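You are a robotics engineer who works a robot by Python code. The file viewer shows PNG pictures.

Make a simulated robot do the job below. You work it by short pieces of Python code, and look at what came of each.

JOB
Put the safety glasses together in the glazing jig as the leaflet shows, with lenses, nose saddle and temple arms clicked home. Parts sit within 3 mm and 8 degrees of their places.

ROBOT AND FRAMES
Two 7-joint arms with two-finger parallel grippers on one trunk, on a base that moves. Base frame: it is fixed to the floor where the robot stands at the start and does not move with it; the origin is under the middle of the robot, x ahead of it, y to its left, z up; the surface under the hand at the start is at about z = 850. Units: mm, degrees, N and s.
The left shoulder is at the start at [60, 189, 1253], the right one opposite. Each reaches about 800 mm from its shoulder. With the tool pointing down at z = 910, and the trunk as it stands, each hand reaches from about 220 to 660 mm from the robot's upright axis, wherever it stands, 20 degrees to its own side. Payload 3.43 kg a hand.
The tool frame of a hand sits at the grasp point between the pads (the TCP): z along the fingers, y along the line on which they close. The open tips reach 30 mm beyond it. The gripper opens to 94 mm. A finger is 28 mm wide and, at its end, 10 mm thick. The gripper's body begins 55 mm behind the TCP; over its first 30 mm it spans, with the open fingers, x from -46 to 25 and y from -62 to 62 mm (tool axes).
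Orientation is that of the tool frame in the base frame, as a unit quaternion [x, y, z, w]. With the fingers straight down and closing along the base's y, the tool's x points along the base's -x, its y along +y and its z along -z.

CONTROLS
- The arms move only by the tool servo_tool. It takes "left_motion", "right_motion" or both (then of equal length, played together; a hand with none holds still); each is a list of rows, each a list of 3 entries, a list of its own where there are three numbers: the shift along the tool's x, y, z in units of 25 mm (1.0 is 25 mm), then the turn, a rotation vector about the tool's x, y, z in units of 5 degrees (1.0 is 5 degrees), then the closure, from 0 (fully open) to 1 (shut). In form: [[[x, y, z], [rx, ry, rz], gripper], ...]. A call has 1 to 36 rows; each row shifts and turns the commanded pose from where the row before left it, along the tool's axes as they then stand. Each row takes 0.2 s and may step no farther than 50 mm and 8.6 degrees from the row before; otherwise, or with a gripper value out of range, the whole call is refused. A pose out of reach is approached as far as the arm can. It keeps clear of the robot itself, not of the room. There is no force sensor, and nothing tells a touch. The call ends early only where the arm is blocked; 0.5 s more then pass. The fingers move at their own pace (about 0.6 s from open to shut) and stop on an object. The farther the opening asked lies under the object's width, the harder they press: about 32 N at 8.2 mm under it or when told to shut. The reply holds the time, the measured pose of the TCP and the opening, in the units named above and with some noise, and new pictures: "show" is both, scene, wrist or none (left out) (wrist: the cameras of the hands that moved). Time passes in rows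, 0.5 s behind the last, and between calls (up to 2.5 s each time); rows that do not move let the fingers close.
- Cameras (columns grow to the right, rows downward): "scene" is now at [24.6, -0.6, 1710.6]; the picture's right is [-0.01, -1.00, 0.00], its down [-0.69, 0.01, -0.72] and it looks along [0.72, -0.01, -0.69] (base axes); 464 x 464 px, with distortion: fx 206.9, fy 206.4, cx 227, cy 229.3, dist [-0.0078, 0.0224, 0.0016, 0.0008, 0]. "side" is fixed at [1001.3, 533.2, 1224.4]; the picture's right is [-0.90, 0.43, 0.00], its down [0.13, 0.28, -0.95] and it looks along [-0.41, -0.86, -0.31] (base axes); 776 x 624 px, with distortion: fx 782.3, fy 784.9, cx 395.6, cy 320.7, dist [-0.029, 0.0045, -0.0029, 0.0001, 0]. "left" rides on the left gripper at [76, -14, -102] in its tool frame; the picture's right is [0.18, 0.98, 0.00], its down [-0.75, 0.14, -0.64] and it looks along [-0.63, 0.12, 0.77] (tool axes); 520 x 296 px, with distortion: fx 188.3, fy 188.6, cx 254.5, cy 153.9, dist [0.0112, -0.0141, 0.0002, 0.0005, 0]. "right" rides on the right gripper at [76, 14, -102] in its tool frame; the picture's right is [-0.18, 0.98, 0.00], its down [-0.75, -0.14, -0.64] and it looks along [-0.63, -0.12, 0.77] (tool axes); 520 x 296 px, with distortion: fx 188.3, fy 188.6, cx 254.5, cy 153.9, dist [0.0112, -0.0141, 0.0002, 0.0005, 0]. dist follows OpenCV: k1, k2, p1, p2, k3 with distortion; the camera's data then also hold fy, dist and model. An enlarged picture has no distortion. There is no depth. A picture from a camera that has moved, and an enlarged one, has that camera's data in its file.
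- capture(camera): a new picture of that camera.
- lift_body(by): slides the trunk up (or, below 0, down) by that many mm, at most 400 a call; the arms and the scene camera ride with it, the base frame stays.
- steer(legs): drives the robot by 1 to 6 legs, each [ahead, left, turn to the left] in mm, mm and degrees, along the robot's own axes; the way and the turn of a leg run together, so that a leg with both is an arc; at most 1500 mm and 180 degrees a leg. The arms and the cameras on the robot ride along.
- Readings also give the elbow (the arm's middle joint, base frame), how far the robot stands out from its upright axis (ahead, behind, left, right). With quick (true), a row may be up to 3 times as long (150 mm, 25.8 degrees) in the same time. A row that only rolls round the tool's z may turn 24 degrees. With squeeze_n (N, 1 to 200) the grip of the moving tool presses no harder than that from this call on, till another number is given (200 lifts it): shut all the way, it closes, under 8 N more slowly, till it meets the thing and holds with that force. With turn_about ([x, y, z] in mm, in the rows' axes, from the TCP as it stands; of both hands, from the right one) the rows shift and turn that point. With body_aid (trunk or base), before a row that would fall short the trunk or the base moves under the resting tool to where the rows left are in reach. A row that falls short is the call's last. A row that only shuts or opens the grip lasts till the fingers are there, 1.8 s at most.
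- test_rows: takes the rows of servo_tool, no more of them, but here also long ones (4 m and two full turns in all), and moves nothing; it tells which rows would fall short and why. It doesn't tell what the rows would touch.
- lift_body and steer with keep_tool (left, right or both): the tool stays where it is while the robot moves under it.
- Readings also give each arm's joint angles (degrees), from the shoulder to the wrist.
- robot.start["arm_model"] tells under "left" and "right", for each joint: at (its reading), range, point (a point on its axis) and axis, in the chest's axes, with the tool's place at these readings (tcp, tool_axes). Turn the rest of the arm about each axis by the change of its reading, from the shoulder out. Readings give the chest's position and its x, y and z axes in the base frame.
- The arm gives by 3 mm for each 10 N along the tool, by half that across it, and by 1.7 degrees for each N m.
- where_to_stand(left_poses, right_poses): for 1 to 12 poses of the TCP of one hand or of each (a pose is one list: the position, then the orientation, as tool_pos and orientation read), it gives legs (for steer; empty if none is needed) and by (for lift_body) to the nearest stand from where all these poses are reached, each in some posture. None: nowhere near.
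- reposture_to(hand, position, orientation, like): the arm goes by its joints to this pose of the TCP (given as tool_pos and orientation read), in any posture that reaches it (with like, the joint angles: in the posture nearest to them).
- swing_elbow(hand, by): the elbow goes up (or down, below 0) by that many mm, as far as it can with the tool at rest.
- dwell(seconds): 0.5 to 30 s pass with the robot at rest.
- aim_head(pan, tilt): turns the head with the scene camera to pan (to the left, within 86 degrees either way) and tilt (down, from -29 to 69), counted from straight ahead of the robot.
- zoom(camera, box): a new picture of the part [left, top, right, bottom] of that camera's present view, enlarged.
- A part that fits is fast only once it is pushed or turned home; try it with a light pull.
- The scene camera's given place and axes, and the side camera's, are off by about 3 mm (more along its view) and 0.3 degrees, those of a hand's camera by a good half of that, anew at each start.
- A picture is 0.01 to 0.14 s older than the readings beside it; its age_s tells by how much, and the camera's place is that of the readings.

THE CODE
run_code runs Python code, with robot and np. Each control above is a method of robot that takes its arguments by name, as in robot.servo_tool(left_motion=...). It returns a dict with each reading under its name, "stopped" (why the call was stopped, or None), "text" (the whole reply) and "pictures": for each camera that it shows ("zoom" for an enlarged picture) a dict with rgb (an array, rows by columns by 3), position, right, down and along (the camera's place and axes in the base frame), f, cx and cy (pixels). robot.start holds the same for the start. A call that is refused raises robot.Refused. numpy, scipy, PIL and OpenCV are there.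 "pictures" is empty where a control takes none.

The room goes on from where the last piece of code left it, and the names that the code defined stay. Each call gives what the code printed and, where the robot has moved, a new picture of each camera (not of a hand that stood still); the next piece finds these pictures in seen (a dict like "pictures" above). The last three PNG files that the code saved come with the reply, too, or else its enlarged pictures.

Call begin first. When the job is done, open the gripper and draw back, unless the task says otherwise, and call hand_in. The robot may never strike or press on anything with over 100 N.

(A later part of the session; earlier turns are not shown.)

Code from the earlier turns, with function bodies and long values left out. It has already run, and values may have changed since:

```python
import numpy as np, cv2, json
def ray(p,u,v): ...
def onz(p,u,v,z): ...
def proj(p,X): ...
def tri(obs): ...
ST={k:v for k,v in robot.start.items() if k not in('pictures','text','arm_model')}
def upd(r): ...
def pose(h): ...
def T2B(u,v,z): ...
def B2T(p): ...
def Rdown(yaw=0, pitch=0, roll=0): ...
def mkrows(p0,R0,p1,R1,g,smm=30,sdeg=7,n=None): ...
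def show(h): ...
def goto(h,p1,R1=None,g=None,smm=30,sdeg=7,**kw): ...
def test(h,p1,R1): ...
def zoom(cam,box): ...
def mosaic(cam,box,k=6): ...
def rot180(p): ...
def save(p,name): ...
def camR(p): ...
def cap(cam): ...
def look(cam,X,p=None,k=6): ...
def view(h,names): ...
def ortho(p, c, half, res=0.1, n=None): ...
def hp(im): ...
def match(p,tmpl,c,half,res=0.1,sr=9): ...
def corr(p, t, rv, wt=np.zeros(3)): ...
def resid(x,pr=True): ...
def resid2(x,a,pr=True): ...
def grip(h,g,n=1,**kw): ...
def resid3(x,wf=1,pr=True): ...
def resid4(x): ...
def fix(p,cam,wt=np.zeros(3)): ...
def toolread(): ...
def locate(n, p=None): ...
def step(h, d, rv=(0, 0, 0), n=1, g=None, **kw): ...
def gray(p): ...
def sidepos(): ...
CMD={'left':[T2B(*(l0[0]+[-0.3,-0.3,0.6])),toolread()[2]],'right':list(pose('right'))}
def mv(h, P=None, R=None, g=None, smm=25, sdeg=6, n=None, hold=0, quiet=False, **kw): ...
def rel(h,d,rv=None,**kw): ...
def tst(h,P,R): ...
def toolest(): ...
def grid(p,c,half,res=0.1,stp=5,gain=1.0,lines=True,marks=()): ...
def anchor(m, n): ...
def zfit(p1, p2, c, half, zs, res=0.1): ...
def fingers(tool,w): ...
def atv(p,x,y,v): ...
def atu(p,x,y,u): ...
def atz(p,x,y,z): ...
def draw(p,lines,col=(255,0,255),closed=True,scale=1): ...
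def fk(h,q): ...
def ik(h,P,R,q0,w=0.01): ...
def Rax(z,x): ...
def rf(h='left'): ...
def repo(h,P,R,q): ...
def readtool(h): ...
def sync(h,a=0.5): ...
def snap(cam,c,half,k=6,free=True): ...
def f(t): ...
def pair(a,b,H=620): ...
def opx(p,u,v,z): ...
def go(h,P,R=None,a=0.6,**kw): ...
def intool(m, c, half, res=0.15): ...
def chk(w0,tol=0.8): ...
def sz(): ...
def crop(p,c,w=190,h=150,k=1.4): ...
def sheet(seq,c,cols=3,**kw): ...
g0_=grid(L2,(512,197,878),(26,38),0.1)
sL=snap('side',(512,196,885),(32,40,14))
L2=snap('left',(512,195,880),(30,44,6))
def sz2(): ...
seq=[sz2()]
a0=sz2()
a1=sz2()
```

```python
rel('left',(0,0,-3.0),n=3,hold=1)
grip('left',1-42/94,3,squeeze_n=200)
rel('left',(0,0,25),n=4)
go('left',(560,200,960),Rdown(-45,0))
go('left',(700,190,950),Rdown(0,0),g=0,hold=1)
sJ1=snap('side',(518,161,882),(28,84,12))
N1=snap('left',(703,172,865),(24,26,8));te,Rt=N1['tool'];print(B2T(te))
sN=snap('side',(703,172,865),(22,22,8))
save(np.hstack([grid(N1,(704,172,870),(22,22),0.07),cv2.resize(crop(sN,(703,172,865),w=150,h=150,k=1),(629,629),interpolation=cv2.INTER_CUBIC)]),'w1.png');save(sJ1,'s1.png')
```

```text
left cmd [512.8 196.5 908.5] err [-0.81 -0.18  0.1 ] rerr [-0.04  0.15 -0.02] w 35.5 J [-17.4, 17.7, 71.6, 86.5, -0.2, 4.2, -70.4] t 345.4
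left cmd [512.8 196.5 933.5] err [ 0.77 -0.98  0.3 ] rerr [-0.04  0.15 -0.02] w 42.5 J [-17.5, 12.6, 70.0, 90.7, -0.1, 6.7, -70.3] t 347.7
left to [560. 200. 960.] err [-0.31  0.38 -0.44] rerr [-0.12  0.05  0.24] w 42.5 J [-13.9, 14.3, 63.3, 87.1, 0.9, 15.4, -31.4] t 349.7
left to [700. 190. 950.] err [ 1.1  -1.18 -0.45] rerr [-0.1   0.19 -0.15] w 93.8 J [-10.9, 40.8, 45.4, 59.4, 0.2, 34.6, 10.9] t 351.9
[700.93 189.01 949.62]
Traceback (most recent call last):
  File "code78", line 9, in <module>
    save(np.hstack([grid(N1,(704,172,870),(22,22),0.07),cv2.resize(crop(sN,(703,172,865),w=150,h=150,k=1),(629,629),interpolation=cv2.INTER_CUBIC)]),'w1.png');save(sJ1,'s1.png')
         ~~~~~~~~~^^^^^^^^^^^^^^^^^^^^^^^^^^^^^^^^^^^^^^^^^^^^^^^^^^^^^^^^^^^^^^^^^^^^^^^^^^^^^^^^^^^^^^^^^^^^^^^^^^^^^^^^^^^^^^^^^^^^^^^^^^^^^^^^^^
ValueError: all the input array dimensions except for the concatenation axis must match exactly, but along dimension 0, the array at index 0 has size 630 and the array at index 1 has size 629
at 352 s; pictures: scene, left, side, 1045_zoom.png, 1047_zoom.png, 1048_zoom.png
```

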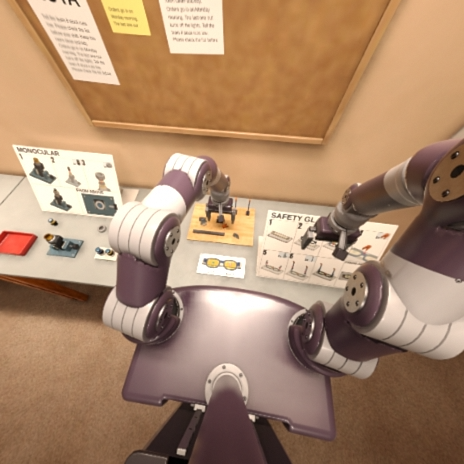

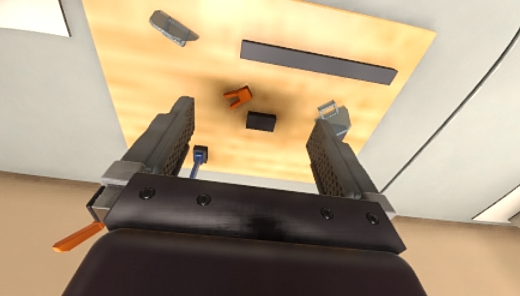

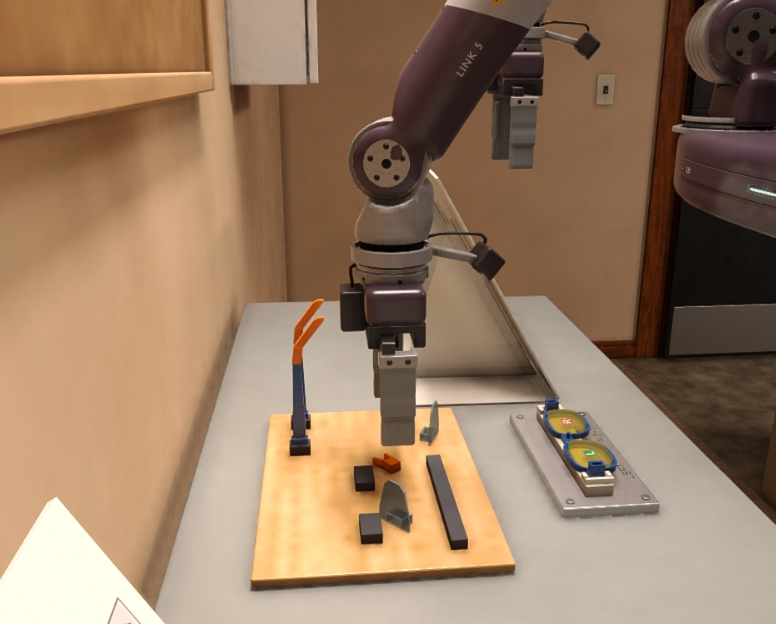

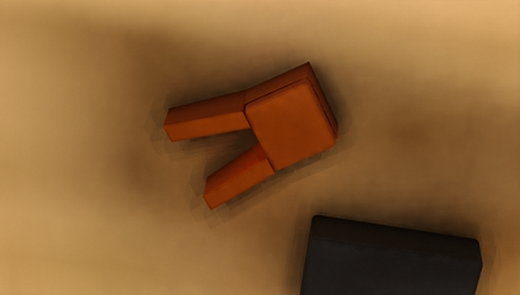

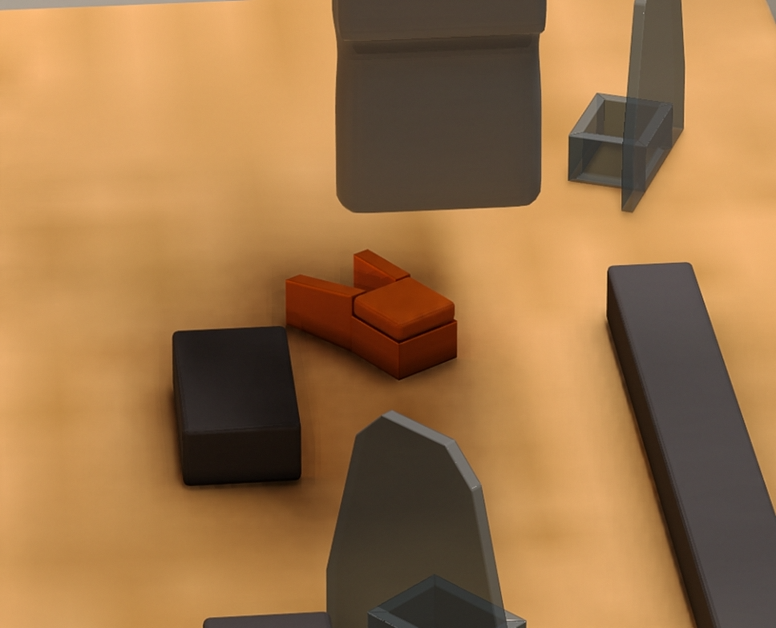

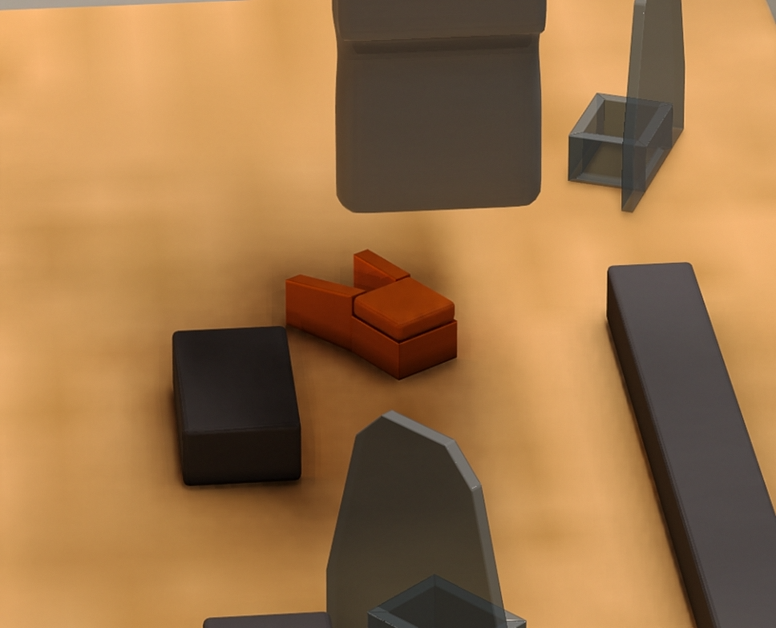

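```python
print('bottom',atz(sN,399,379,859.7),atz(sN,457,357,859.7),atz(sN,287,325,859.7))
b=atz(sN,399,379,859.7);print('wall top',atv(sN,399,342,b[1]));l=atz(sN,287,325,859.7);print('leg top',atv(sN,287,281,l[1]))
save(pair(grid(N1,(704,172,869),(22,22),0.06),grid(N1,(704,172,859.7),(22,22),0.06),730),'w1.png');save(sJ1,'s1.png')
```

```text
bottom [701.62 185.44 859.7 ] [691.8  179.11 859.7 ] [718.26 166.08 859.7 ]
wall top [701.6  185.44 866.25]
leg top [718.18 166.08 867.63]
at 352 s; pictures: w1.png, s1.png
```

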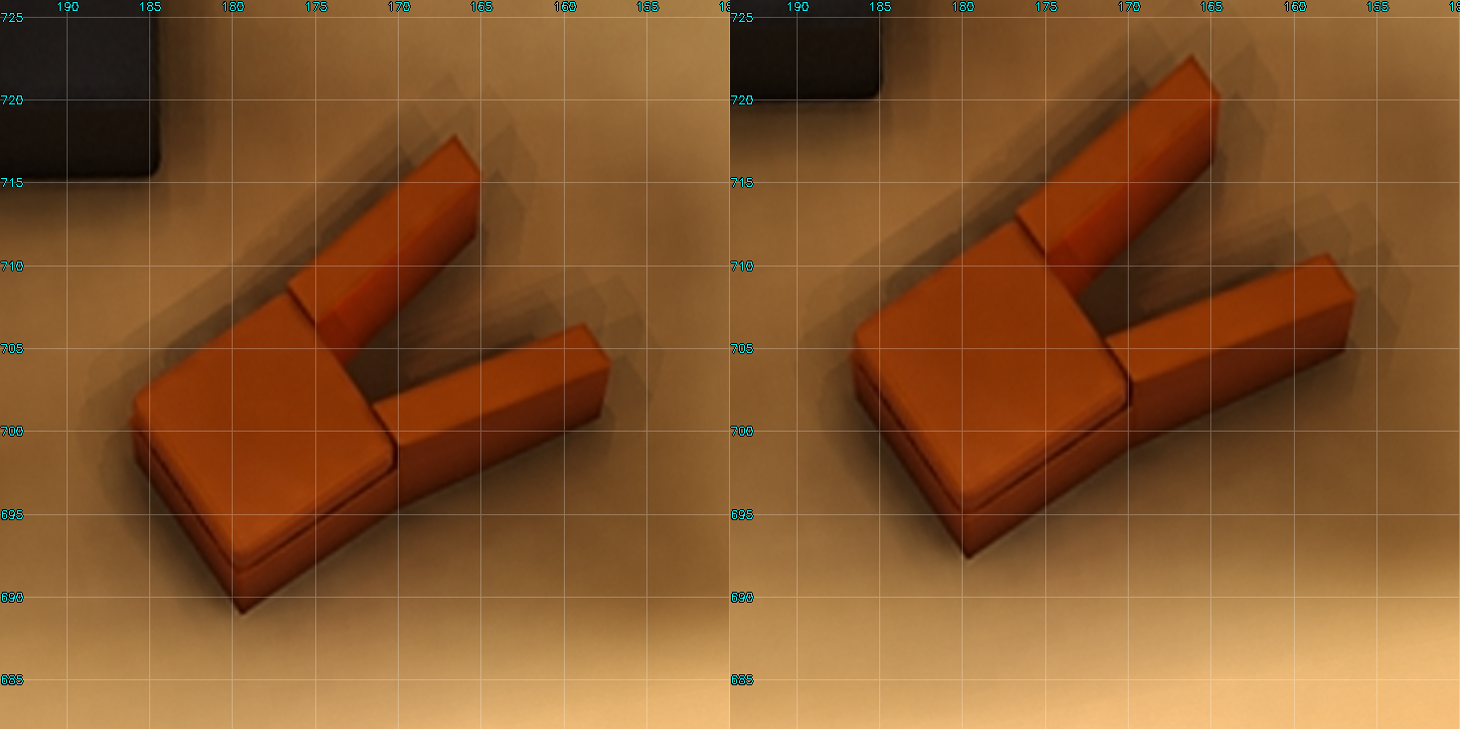

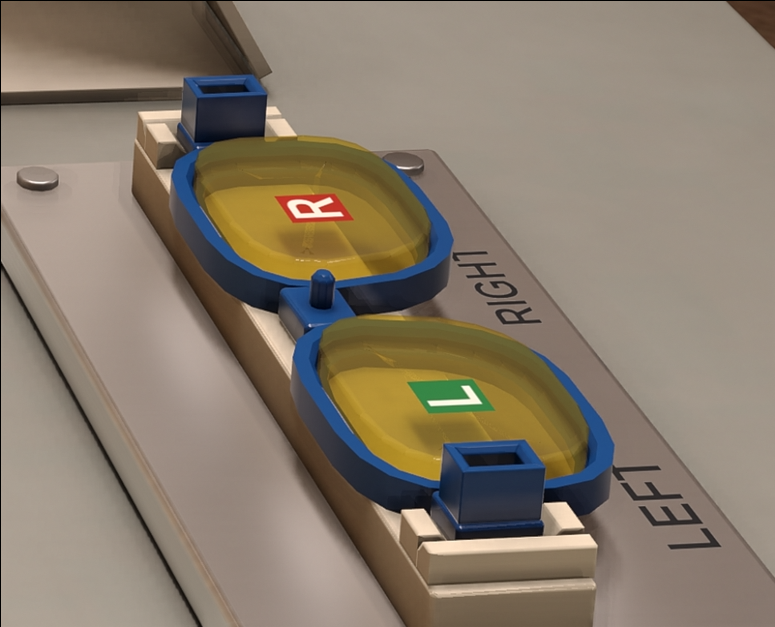

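```python
go('left',(680,200,950),Rdown(-20,0),g=1-17.5/94)
go('left',(694.4,186.7,935),Rdown(-55.6,0))
go('left',(694.4,186.7,905),smm=8,hold=1,a=0.4)
N1=snap('left',(700,180,865),(26,26,8));te,Rt=N1['tool'];print(B2T(te))
sN=snap('side',(703,172,865),(22,22,8))
save(pair(grid(N1,(700,182,869),(26,26),0.08,marks=fingers((te,Rt),ST['left_width'])),sN),'w1.png')
```

```text
left to [680. 200. 950.] err [0.02 0.78 0.17] rerr [-0.1  -0.19  0.01] w 18.1 J [-9.8, 35.3, 50.3, 63.4, 0.2, 30.6, -10.0] t 353.0
left to [694.4 186.7 935. ] err [ 0.43 -0.8   0.58] rerr [0.13 0.2  0.15] w 18.1 J [-11.4, 42.0, 46.9, 58.4, -0.1, 32.9, -43.6] t 354.6
left to [694.4 186.7 905. ] err [-1.05 -0.95 -0.82] rerr [ 0.15 -0.02  0.3 ] w 18.1 J [-11.5, 47.0, 46.9, 55.8, -0.2, 30.4, -43.3] t 356.1
[693.6  185.98 904.38]
at 356 s; pictures: scene, left, side, w1.png
```

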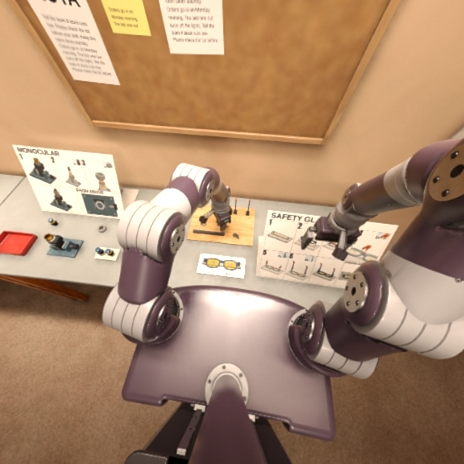

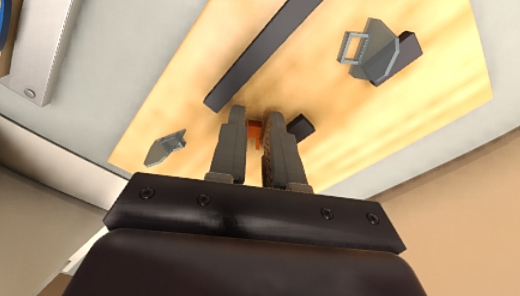

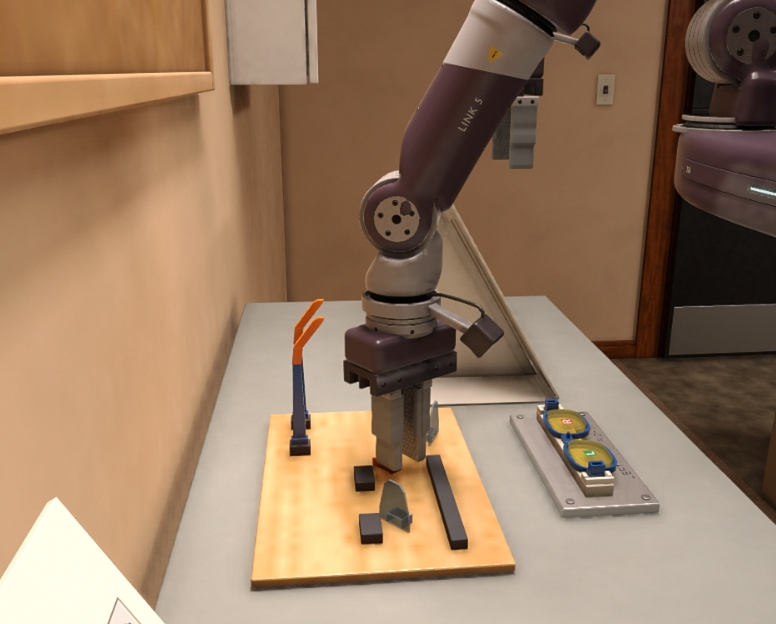

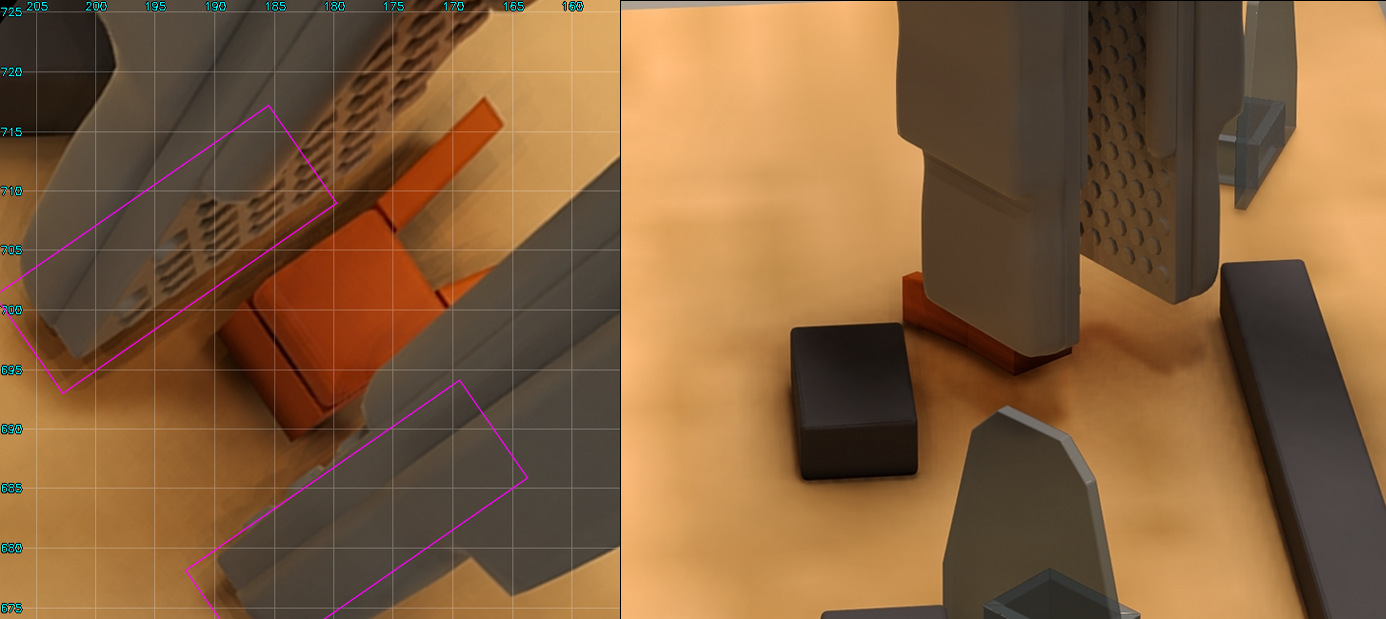

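```python
rel('left',(0.9,0.5,-5),n=2)
go('left',B2T(CMD['left'][0])*[1,1,0]+[0,0,894.0],n=3,hold=1,a=0)
grip('left',1.0,1,squeeze_n=16);upd(robot.dwell(seconds=1.0));show('left')
sN=snap('side',(703,172,865),(22,22,8))
rel('left',(0,0,12),n=3);upd(robot.dwell(seconds=2.0));show('left')
N2=snap('left',(700,180,877),(26,26,8));te,Rt=N2['tool'];print(B2T(te))
sN2=snap('side',(703,172,872),(22,22,8))
save(pair(sN,sN2),'s1.png');save(grid(N2,(700,182,881),(26,26),0.08,marks=fingers((te,Rt),ST['left_width'])),'w1.png')
```

```text
left cmd [694.88 186.82 899.67] err [-0.69  1.2  -0.27] rerr [ 0.01 -0.04 -0.02] w 18.1 J [-11.3, 47.9, 46.7, 55.2, -0.2, 30.2, -43.5] t 356.9
left to [694.88 186.82 894.  ] err [ 1.17 -0.54  0.33] rerr [-0.08  0.05  0.14] w 18.1 J [-11.4, 49.5, 46.2, 54.1, -0.2, 30.2, -43.4] t 357.8
left T [695.69 186.55 894.6 ] z [0.001, 0.002, -1.0] y [0.824, 0.567, 0.002] w 11.6 t 359.7 J [-11.4, 49.5, 46.2, 54.1, -0.2, 30.2, -43.6]
left cmd [694.88 186.82 906.  ] err [ 1.09 -0.17  1.2 ] rerr [ 0.12 -0.07 -0.09] w 11.6 J [-11.3, 47.2, 46.4, 55.6, -0.2, 30.9, -43.8] t 360.9
left T [695.97 186.65 907.3 ] z [-0.001, 0.004, -1.0] y [0.824, 0.567, 0.002] w 11.6 t 362.9 J [-11.3, 47.2, 46.4, 55.6, -0.2, 30.9, -43.8]
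[695.21 187.49 906.68]
at 363 s; pictures: scene, left, side, s1.png, w1.png
```

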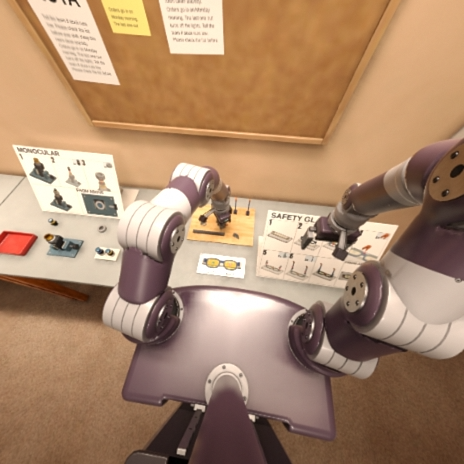

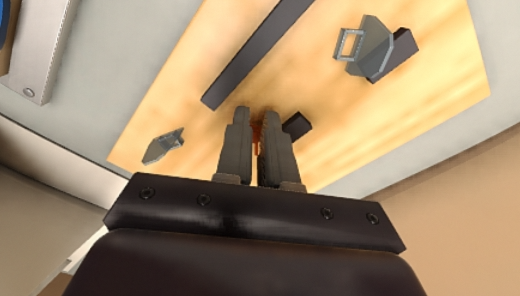

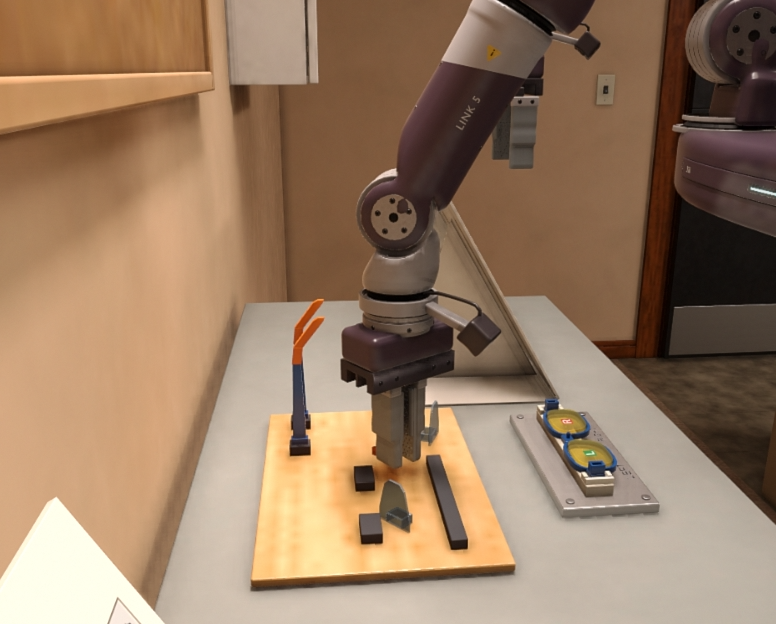

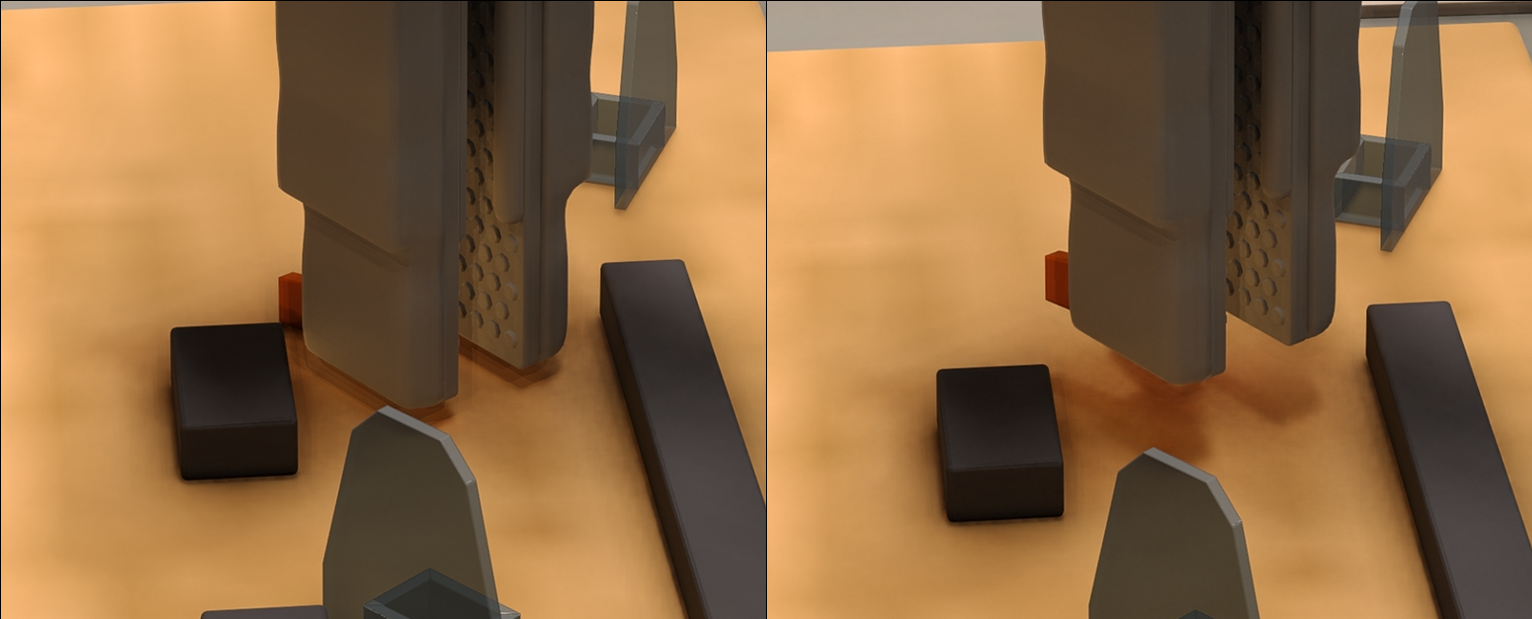

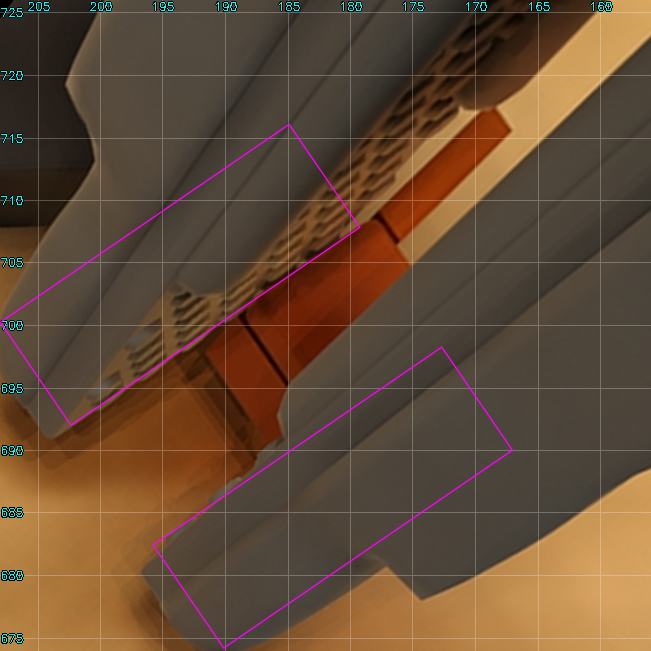

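```python
go('left',(694,187,940),smm=12);chk(11.6)
go('left',(600,190,940),Rdown(-110,0),smm=14,sdeg=6);chk(11.6)
tst('left',(533.2,161.6,940),Rdown(-179.3,0))
go('left',(533.2,161.6,940),Rdown(-179.3,0),smm=14,sdeg=6);chk(11.6)
go('left',(533.2,161.6,924),smm=6,hold=1,a=0.4);chk(11.6)
N3=snap('left',(515,161,882),(30,48,8));te,Rt=N3['tool'];print(B2T(te))
sN=snap('side',(520,161,888),(30,30,14))
save(grid(N3,(515,161,878),(26,48),0.08,marks=fingers((te,Rt),ST['left_width'])),'w1.png')
z2=look('right',T2B(520,161,885));save(pair(sN,z2),'s1.png')
```

```text
left to [694. 187. 940.] err [-1.19  1.45  0.4 ] rerr [ 0.   -0.07 -0.13] w 11.6 J [-11.2, 40.5, 47.0, 60.0, -0.2, 32.6, -43.9] t 364.0
left to [600. 190. 940.] err [-0.06  0.71 -1.03] rerr [ 0.01 -0.13  0.09] w 11.6 J [-14.0, 24.0, 60.3, 76.7, -0.1, 18.9, -95.5] t 366.3
every row is in reach
left to [533.2 161.6 940. ] err [-0.5 -0.1  1.2] rerr [-0.16  0.07 -0.03] w 11.6 J [-22.7, 14.9, 66.9, 86.2, 0.5, 12.0, -156.9] t 369.1
left to [533.2 161.6 924. ] err [-0.01 -0.05 -0.18] rerr [-0.03  0.06  0.09] w 11.6 J [-22.6, 18.5, 67.6, 83.6, 0.9, 10.3, -157.2] t 370.1
[533.19 161.56 923.86]
at 370 s; pictures: scene, left, side, w1.png, s1.png
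```

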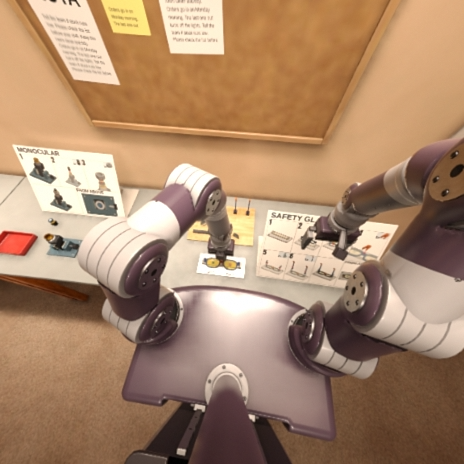

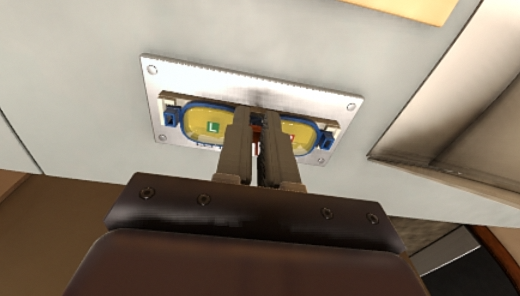

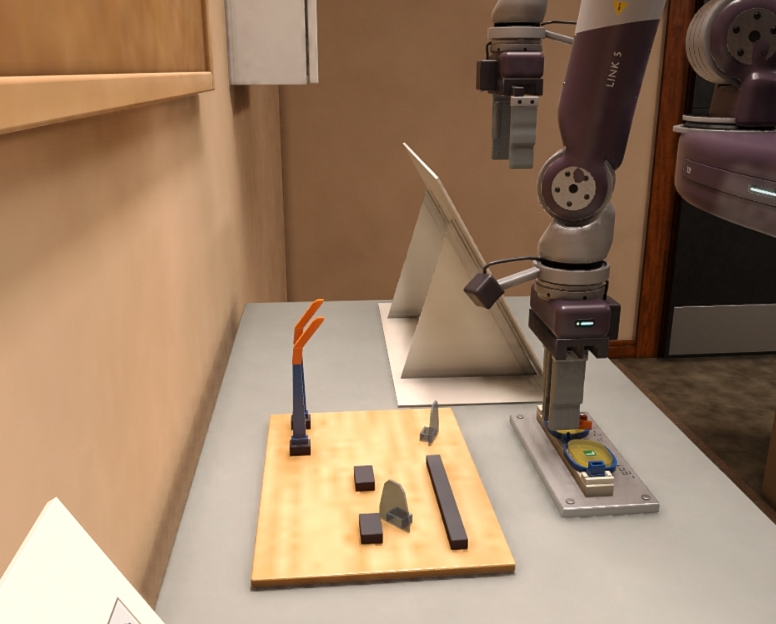

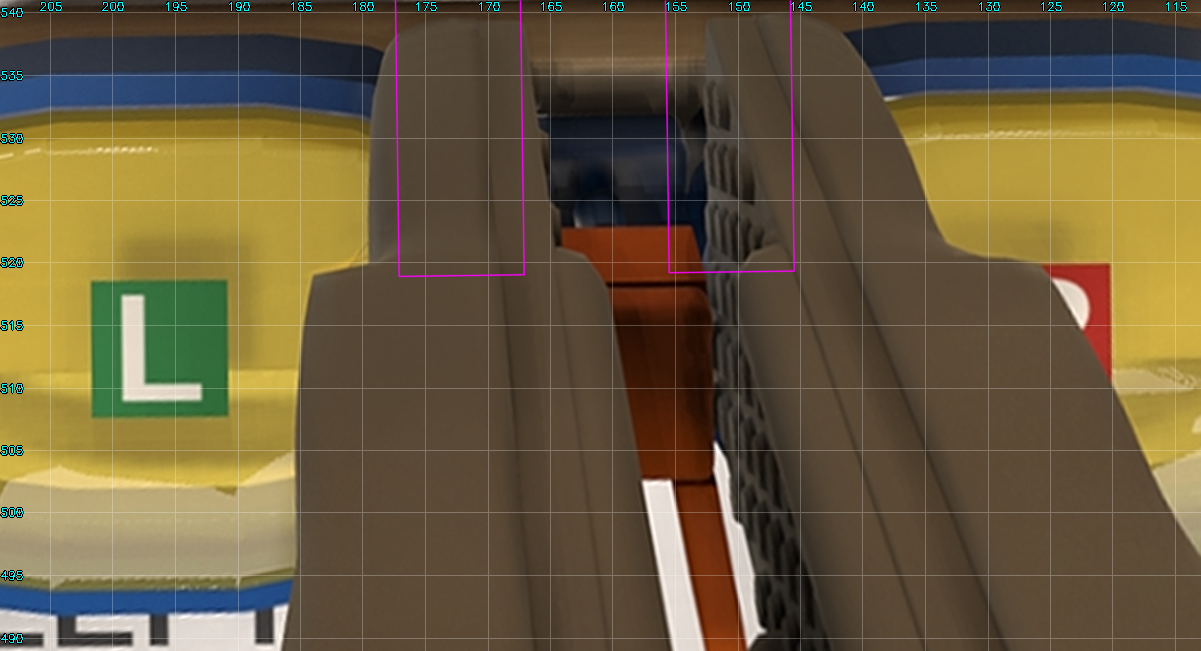

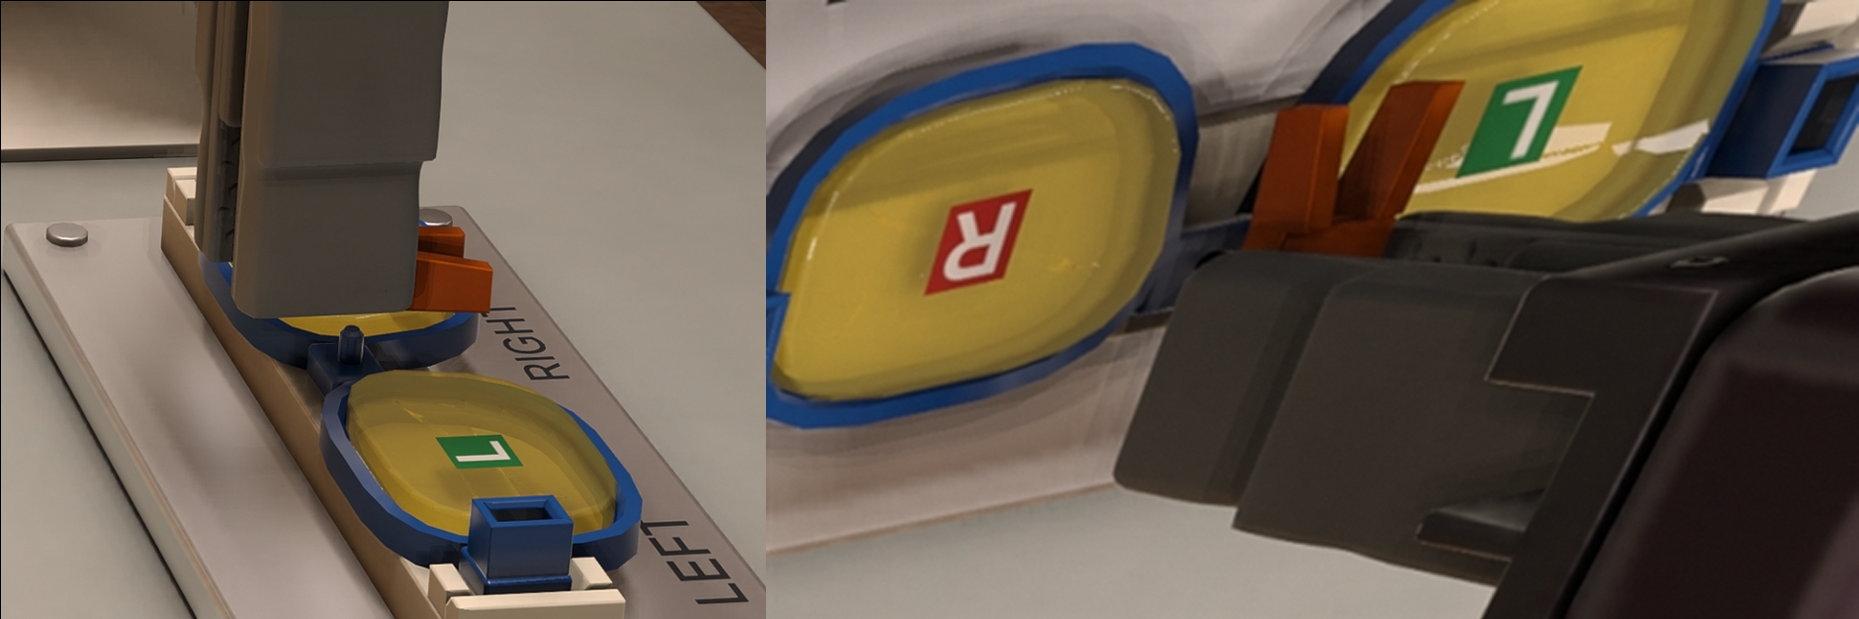

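```python
k=628/620
print('leg tip',atv(sN,492*k,269*k,169.6),atv(sN,490*k,312*k,169.6),'leg2',atv(sN,463*k,228*k,153.5),'peg',atv(sN,351*k,328*k,161.1))
X=te+Rt.apply([13.8,(ST['left_width']/2+0.6),30]);print('finger',B2T(X),atv(sN,213*k,262*k,B2T(X)[1]))
# leg tip distance from block centre, from the tray picture
c=np.array([700.35,178.05]);d=np.array([np.cos(np.radians(-55.6)),np.sin(np.radians(-55.6))])
print([(np.array(p)-c)@d for p in[(717.8-0.5,166.6),(704.0-0.5,157.2),(708.4,176.6),(698.8,170.1),(701.7,186.0),(692.5,179.5)]])
```

```text
leg tip [503.19 169.6  897.74] [502.92 169.6  889.9 ] leg2 [502.85 153.5  897.78] peg [523.54 161.1  883.76]
finger [547.02 155.28 893.85] [546.18 155.28 894.12]
[np.float64(19.023740263339157), np.float64(18.983262499891012), np.float64(5.744398950074268), np.float64(5.683953456003769), np.float64(-5.796946856688757), np.float64(-5.631405549389294)]
at 370 s; pictures: none, as the robot has not moved
```

```python
rel('left',(0.7,-0.4,-5),n=3,hold=1)
N3=snap('left',(515,161,882),(30,48,8));te,Rt=N3['tool'];print(B2T(te))
sN=snap('side',(520,161,888),(30,30,14))
save(grid(N3,(518,161,878),(20,48),0.08,marks=fingers((te,Rt),ST['left_width'])),'w1.png');save(cv2.resize(sN['rgb'][200:480,180:560],None,fx=2,fy=2,interpolation=cv2.INTER_CUBIC),'s1.png')
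```

```text
left cmd [533.9  161.18 918.93] err [ 1.   -1.7  -0.33] rerr [ 0.09  0.05 -0.  ] w 11.6 J [-22.7, 19.7, 67.7, 82.7, 0.9, 10.0, -157.1] t 371.0
[534.45 160.21 918.59]
at 371 s; pictures: scene, left, side, w1.png, s1.png
```

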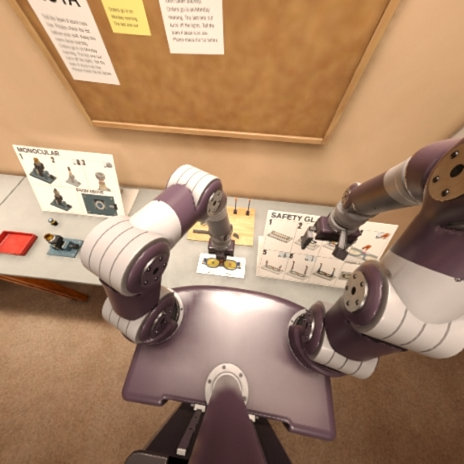

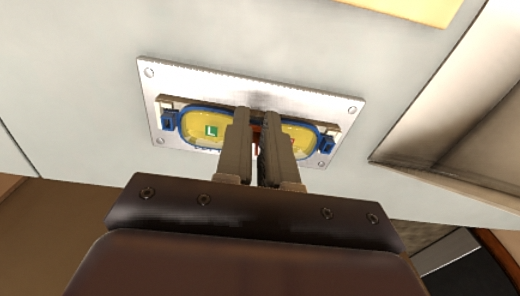

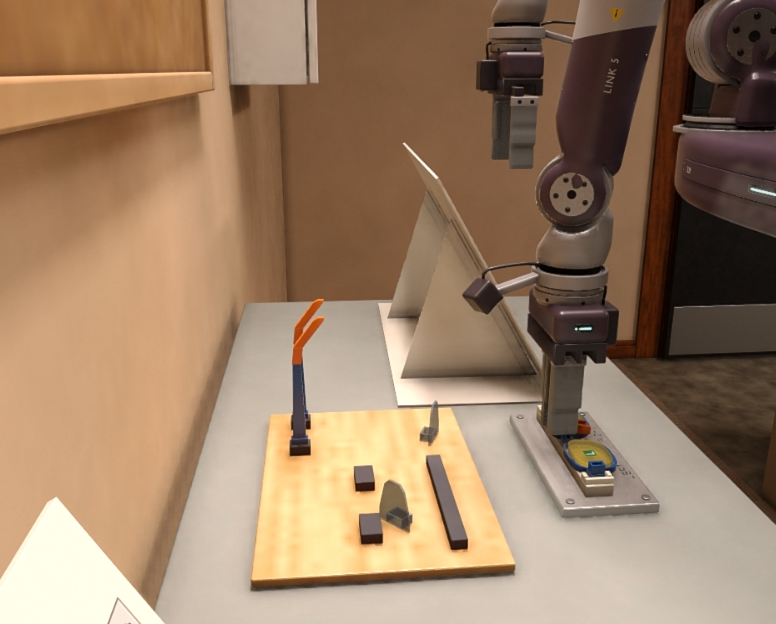

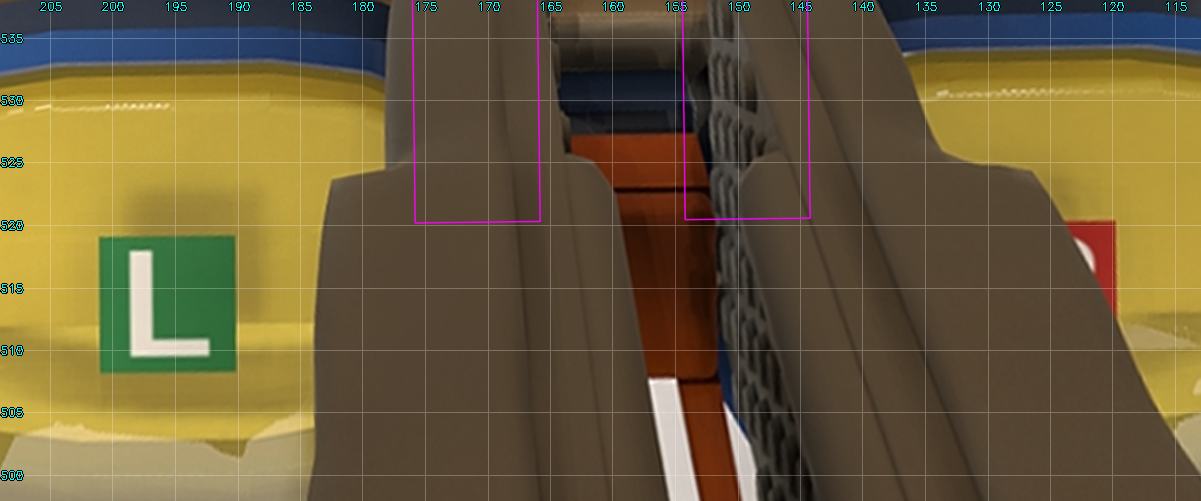

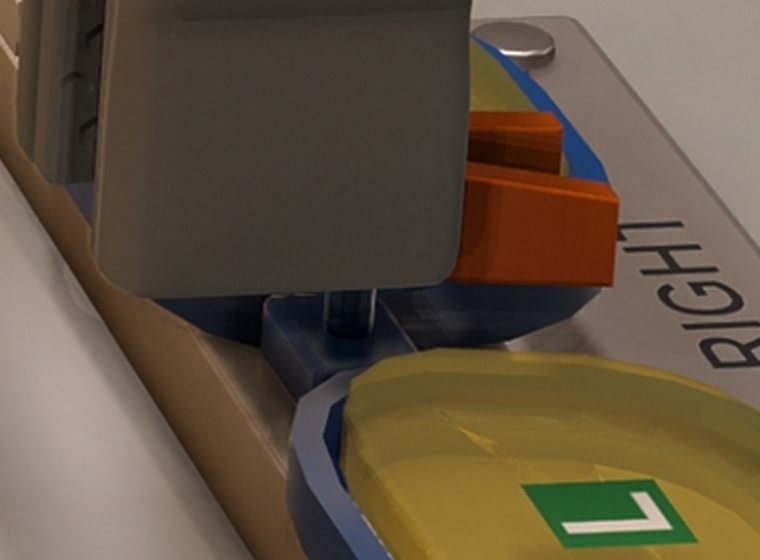

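```python
print('leg tip',atv(sN,489.5,298.5,169.0),atv(sN,486.5,342.5,169.0),'peg',atv(sN,355,365,161.0))
def sz3(): return fix(zoom('side',[510,385,639,489]),'side')
seq=[sz3()]
for dz in(-2.5,-2.5,-2):
    rel('left',(0,0.1,dz),n=2,hold=1);seq.append(sz3())
save(sheet(seq,(518,161,884),cols=2,w=170,h=110,k=2),'s1.png')
```

```text
leg tip [504.09 169.   892.82] [503.99 169.   884.88] peg [523.18 161.   877.7 ]
left cmd [533.9  161.28 916.43] err [ 1.58 -0.2   0.57] rerr [ 0.09  0.05 -0.  ] w 11.6 J [-22.5, 20.1, 67.7, 82.3, 1.0, 9.9, -157.4] t 371.7
left cmd [533.9  161.38 913.93] err [ 1.39 -1.22  0.57] rerr [ 0.09  0.05 -0.  ] w 11.6 J [-22.6, 20.5, 67.8, 82.0, 1.0, 9.6, -157.3] t 372.4
left cmd [533.9  161.48 911.93] err [ 2.04  0.09 -0.43] rerr [ 0.07  0.16 -0.  ] w 11.6 J [-22.4, 21.0, 67.8, 81.7, 1.2, 9.6, -157.6] t 373.1
at 373 s; pictures: scene, left, side, s1.png
```

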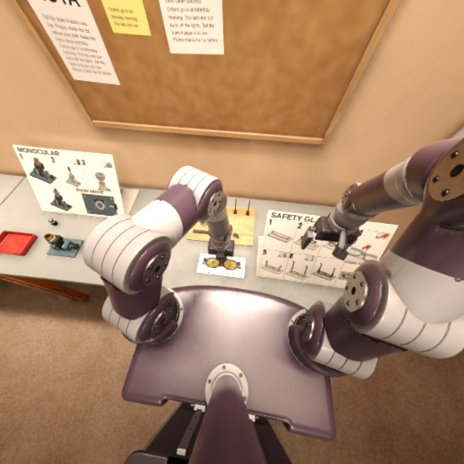

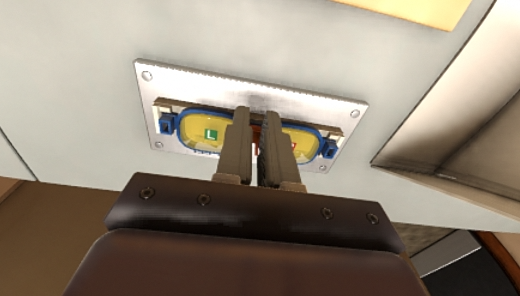

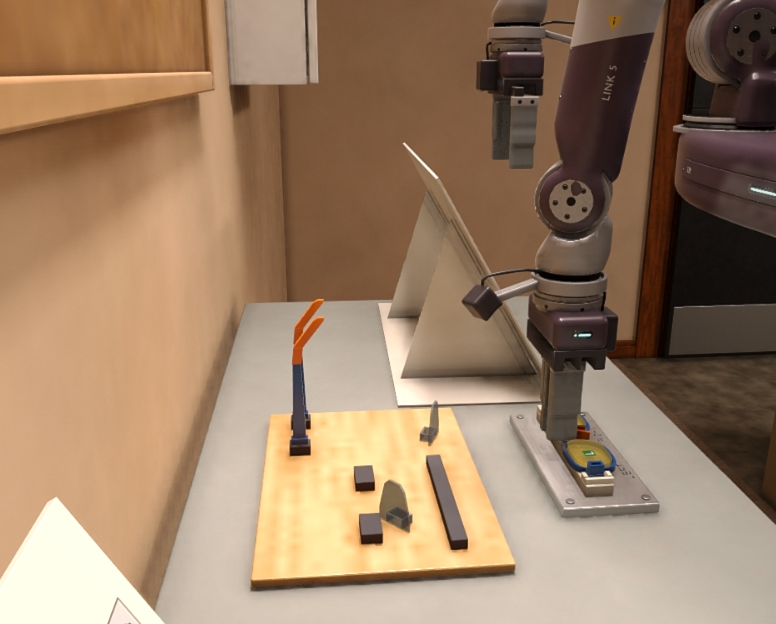

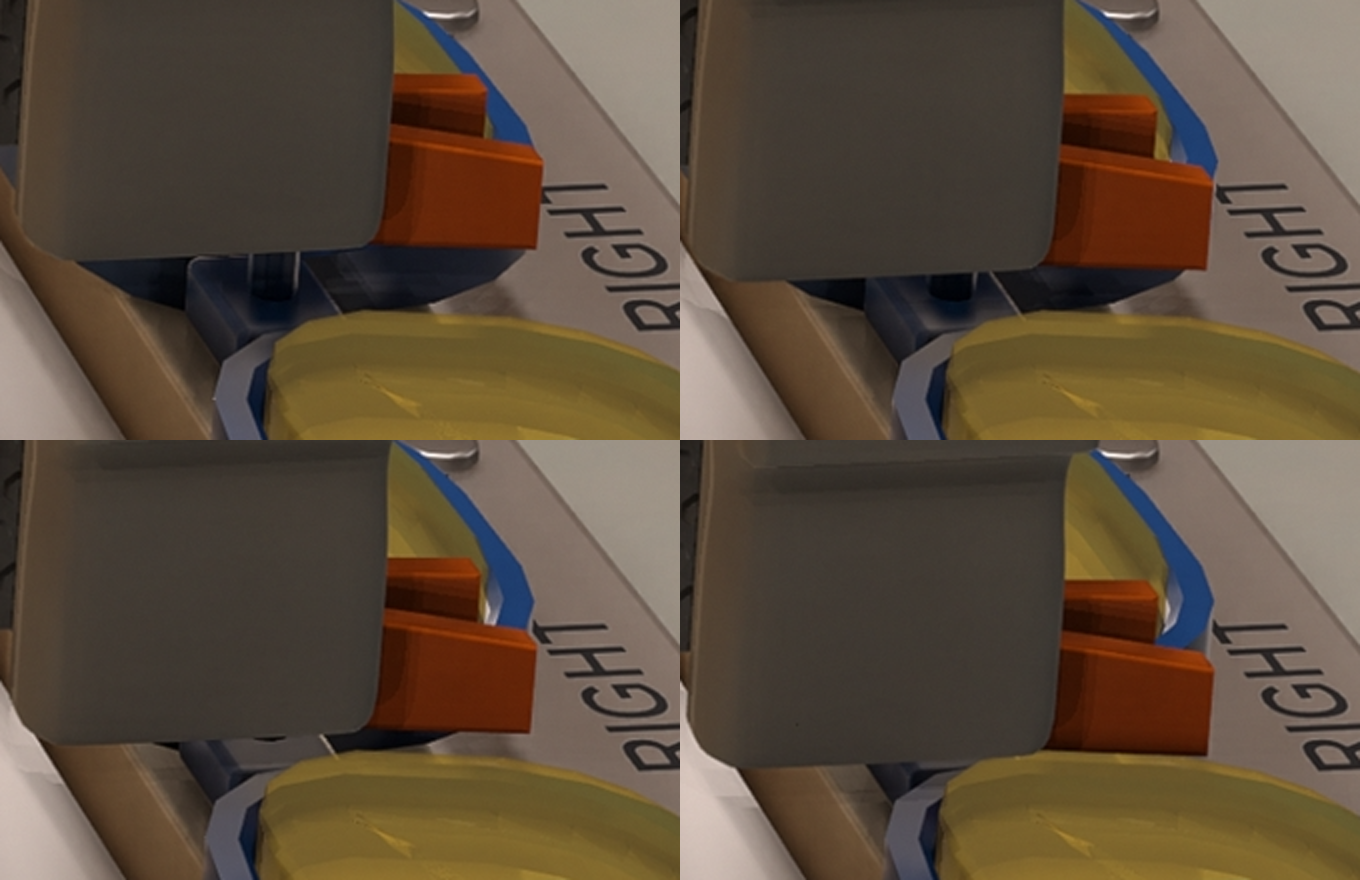

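```python
rel('left',(0,0,-3.5),n=3,hold=2);seq=[sz3()]
rel('left',(0,0,3.3),n=2,hold=1)
grip('left',1-18/94,3,squeeze_n=200)
rel('left',(0,0,14),n=3)
grip('left',1.0,2)
go('left',(524.5,161.2,922),n=2,hold=1,a=0.4);seq.append(sz3())
for z in(917,913,908):
    mv('left',(524.5,161.2,z),n=2,hold=2)
seq.append(sz3())
mv('left',(524.5,161.2,925),n=5)
go('left',(534.3,161.0,925),g=1-19/94,n=2,hold=2,a=0.4)
mv('left',(534.3,161.0,912.8),n=4,hold=1)
grip('left',1.0,1,squeeze_n=8);upd(robot.dwell(seconds=1.0));show('left');seq.append(sz3())
rel('left',(0,0,3),n=3,hold=1);seq.append(sz3())
save(sheet(seq,(518,161,884),cols=3,w=170,h=130,k=1.5),'s1.png')
```

```text
left cmd [533.9  161.48 908.43] err [ 0.98 -1.37  3.57] rerr [-0.05  0.14 -0.12] w 11.6 J [-22.5, 21.3, 67.8, 81.5, 1.6, 9.5, -158.0] t 374.2
left cmd [533.9  161.48 911.73] err [ 0.94 -1.27  0.27] rerr [-0.05  0.14 -0.  ] w 11.6 J [-22.5, 21.1, 67.9, 81.7, 1.4, 9.3, -157.8] t 374.9
left cmd [533.9  161.48 925.73] err [ 0.82 -0.36 -0.83] rerr [-0.05  0.14 -0.  ] w 17.3 J [-22.5, 18.4, 67.3, 83.8, 1.1, 10.5, -157.5] t 377.0
left to [524.5 161.2 922. ] err [-0.83  0.   -1.51] rerr [-0.   -0.01  0.  ] w 0.2 J [-23.3, 18.3, 68.4, 84.6, 1.2, 8.8, -156.8] t 378.5
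left cmd [524.5 161.2 917. ] err [ 0.1  -0.41  0.  ] rerr [ 0.07  0.16 -0.01] w 0.2 J [-23.2, 18.7, 68.5, 84.2, 1.3, 8.6, -156.9] t 379.3
left cmd [524.5 161.2 913. ] err [ 0.1  -0.41  3.8 ] rerr [ 0.09  0.05 -0.01] w 0.2 J [-23.3, 19.0, 68.4, 84.1, 0.7, 8.6, -156.2] t 380.2
left cmd [524.5 161.2 908. ] err [ 0.13 -0.5   8.7 ] rerr [ 0.2   0.07 -0.01] w 0.2 J [-23.2, 19.3, 68.2, 83.8, 0.8, 8.8, -156.4] t 381.1
left cmd [524.5 161.2 925. ] err [1.79 0.21 1.8 ] rerr [-0.05  0.14 -0.01] w 0.2 J [-23.1, 17.1, 68.0, 85.6, 1.3, 9.4, -157.0] t 382.4
left to [534.3 161.  925. ] err [-0.74 -0.08  0.21] rerr [ 0.07 -0.33  0.1 ] w 19.2 J [-22.8, 18.5, 67.2, 84.1, -0.3, 9.9, -155.8] t 383.3
left cmd [534.3 161.  912.8] err [1.08 0.05 0.  ] rerr [ 0.1  -0.04  0.09] w 19.2 J [-22.7, 21.2, 67.5, 82.1, -0.4, 8.9, -155.9] t 384.4
left T [535.25 161.1  912.8 ] z [0.0, 0.0, -1.0] y [0.015, -1.0, 0.0] w 11.5 t 386.6 J [-22.6, 21.3, 67.4, 82.0, -0.1, 9.1, -156.2]
left cmd [534.3 161.  915.8] err [ 1.84 -0.85  0.5 ] rerr [ 0.19  0.09 -0.02] w 11.5 J [-22.8, 20.7, 67.2, 82.5, -0.8, 9.5, -155.3] t 387.5
at 388 s; pictures: scene, side, s1.png
```

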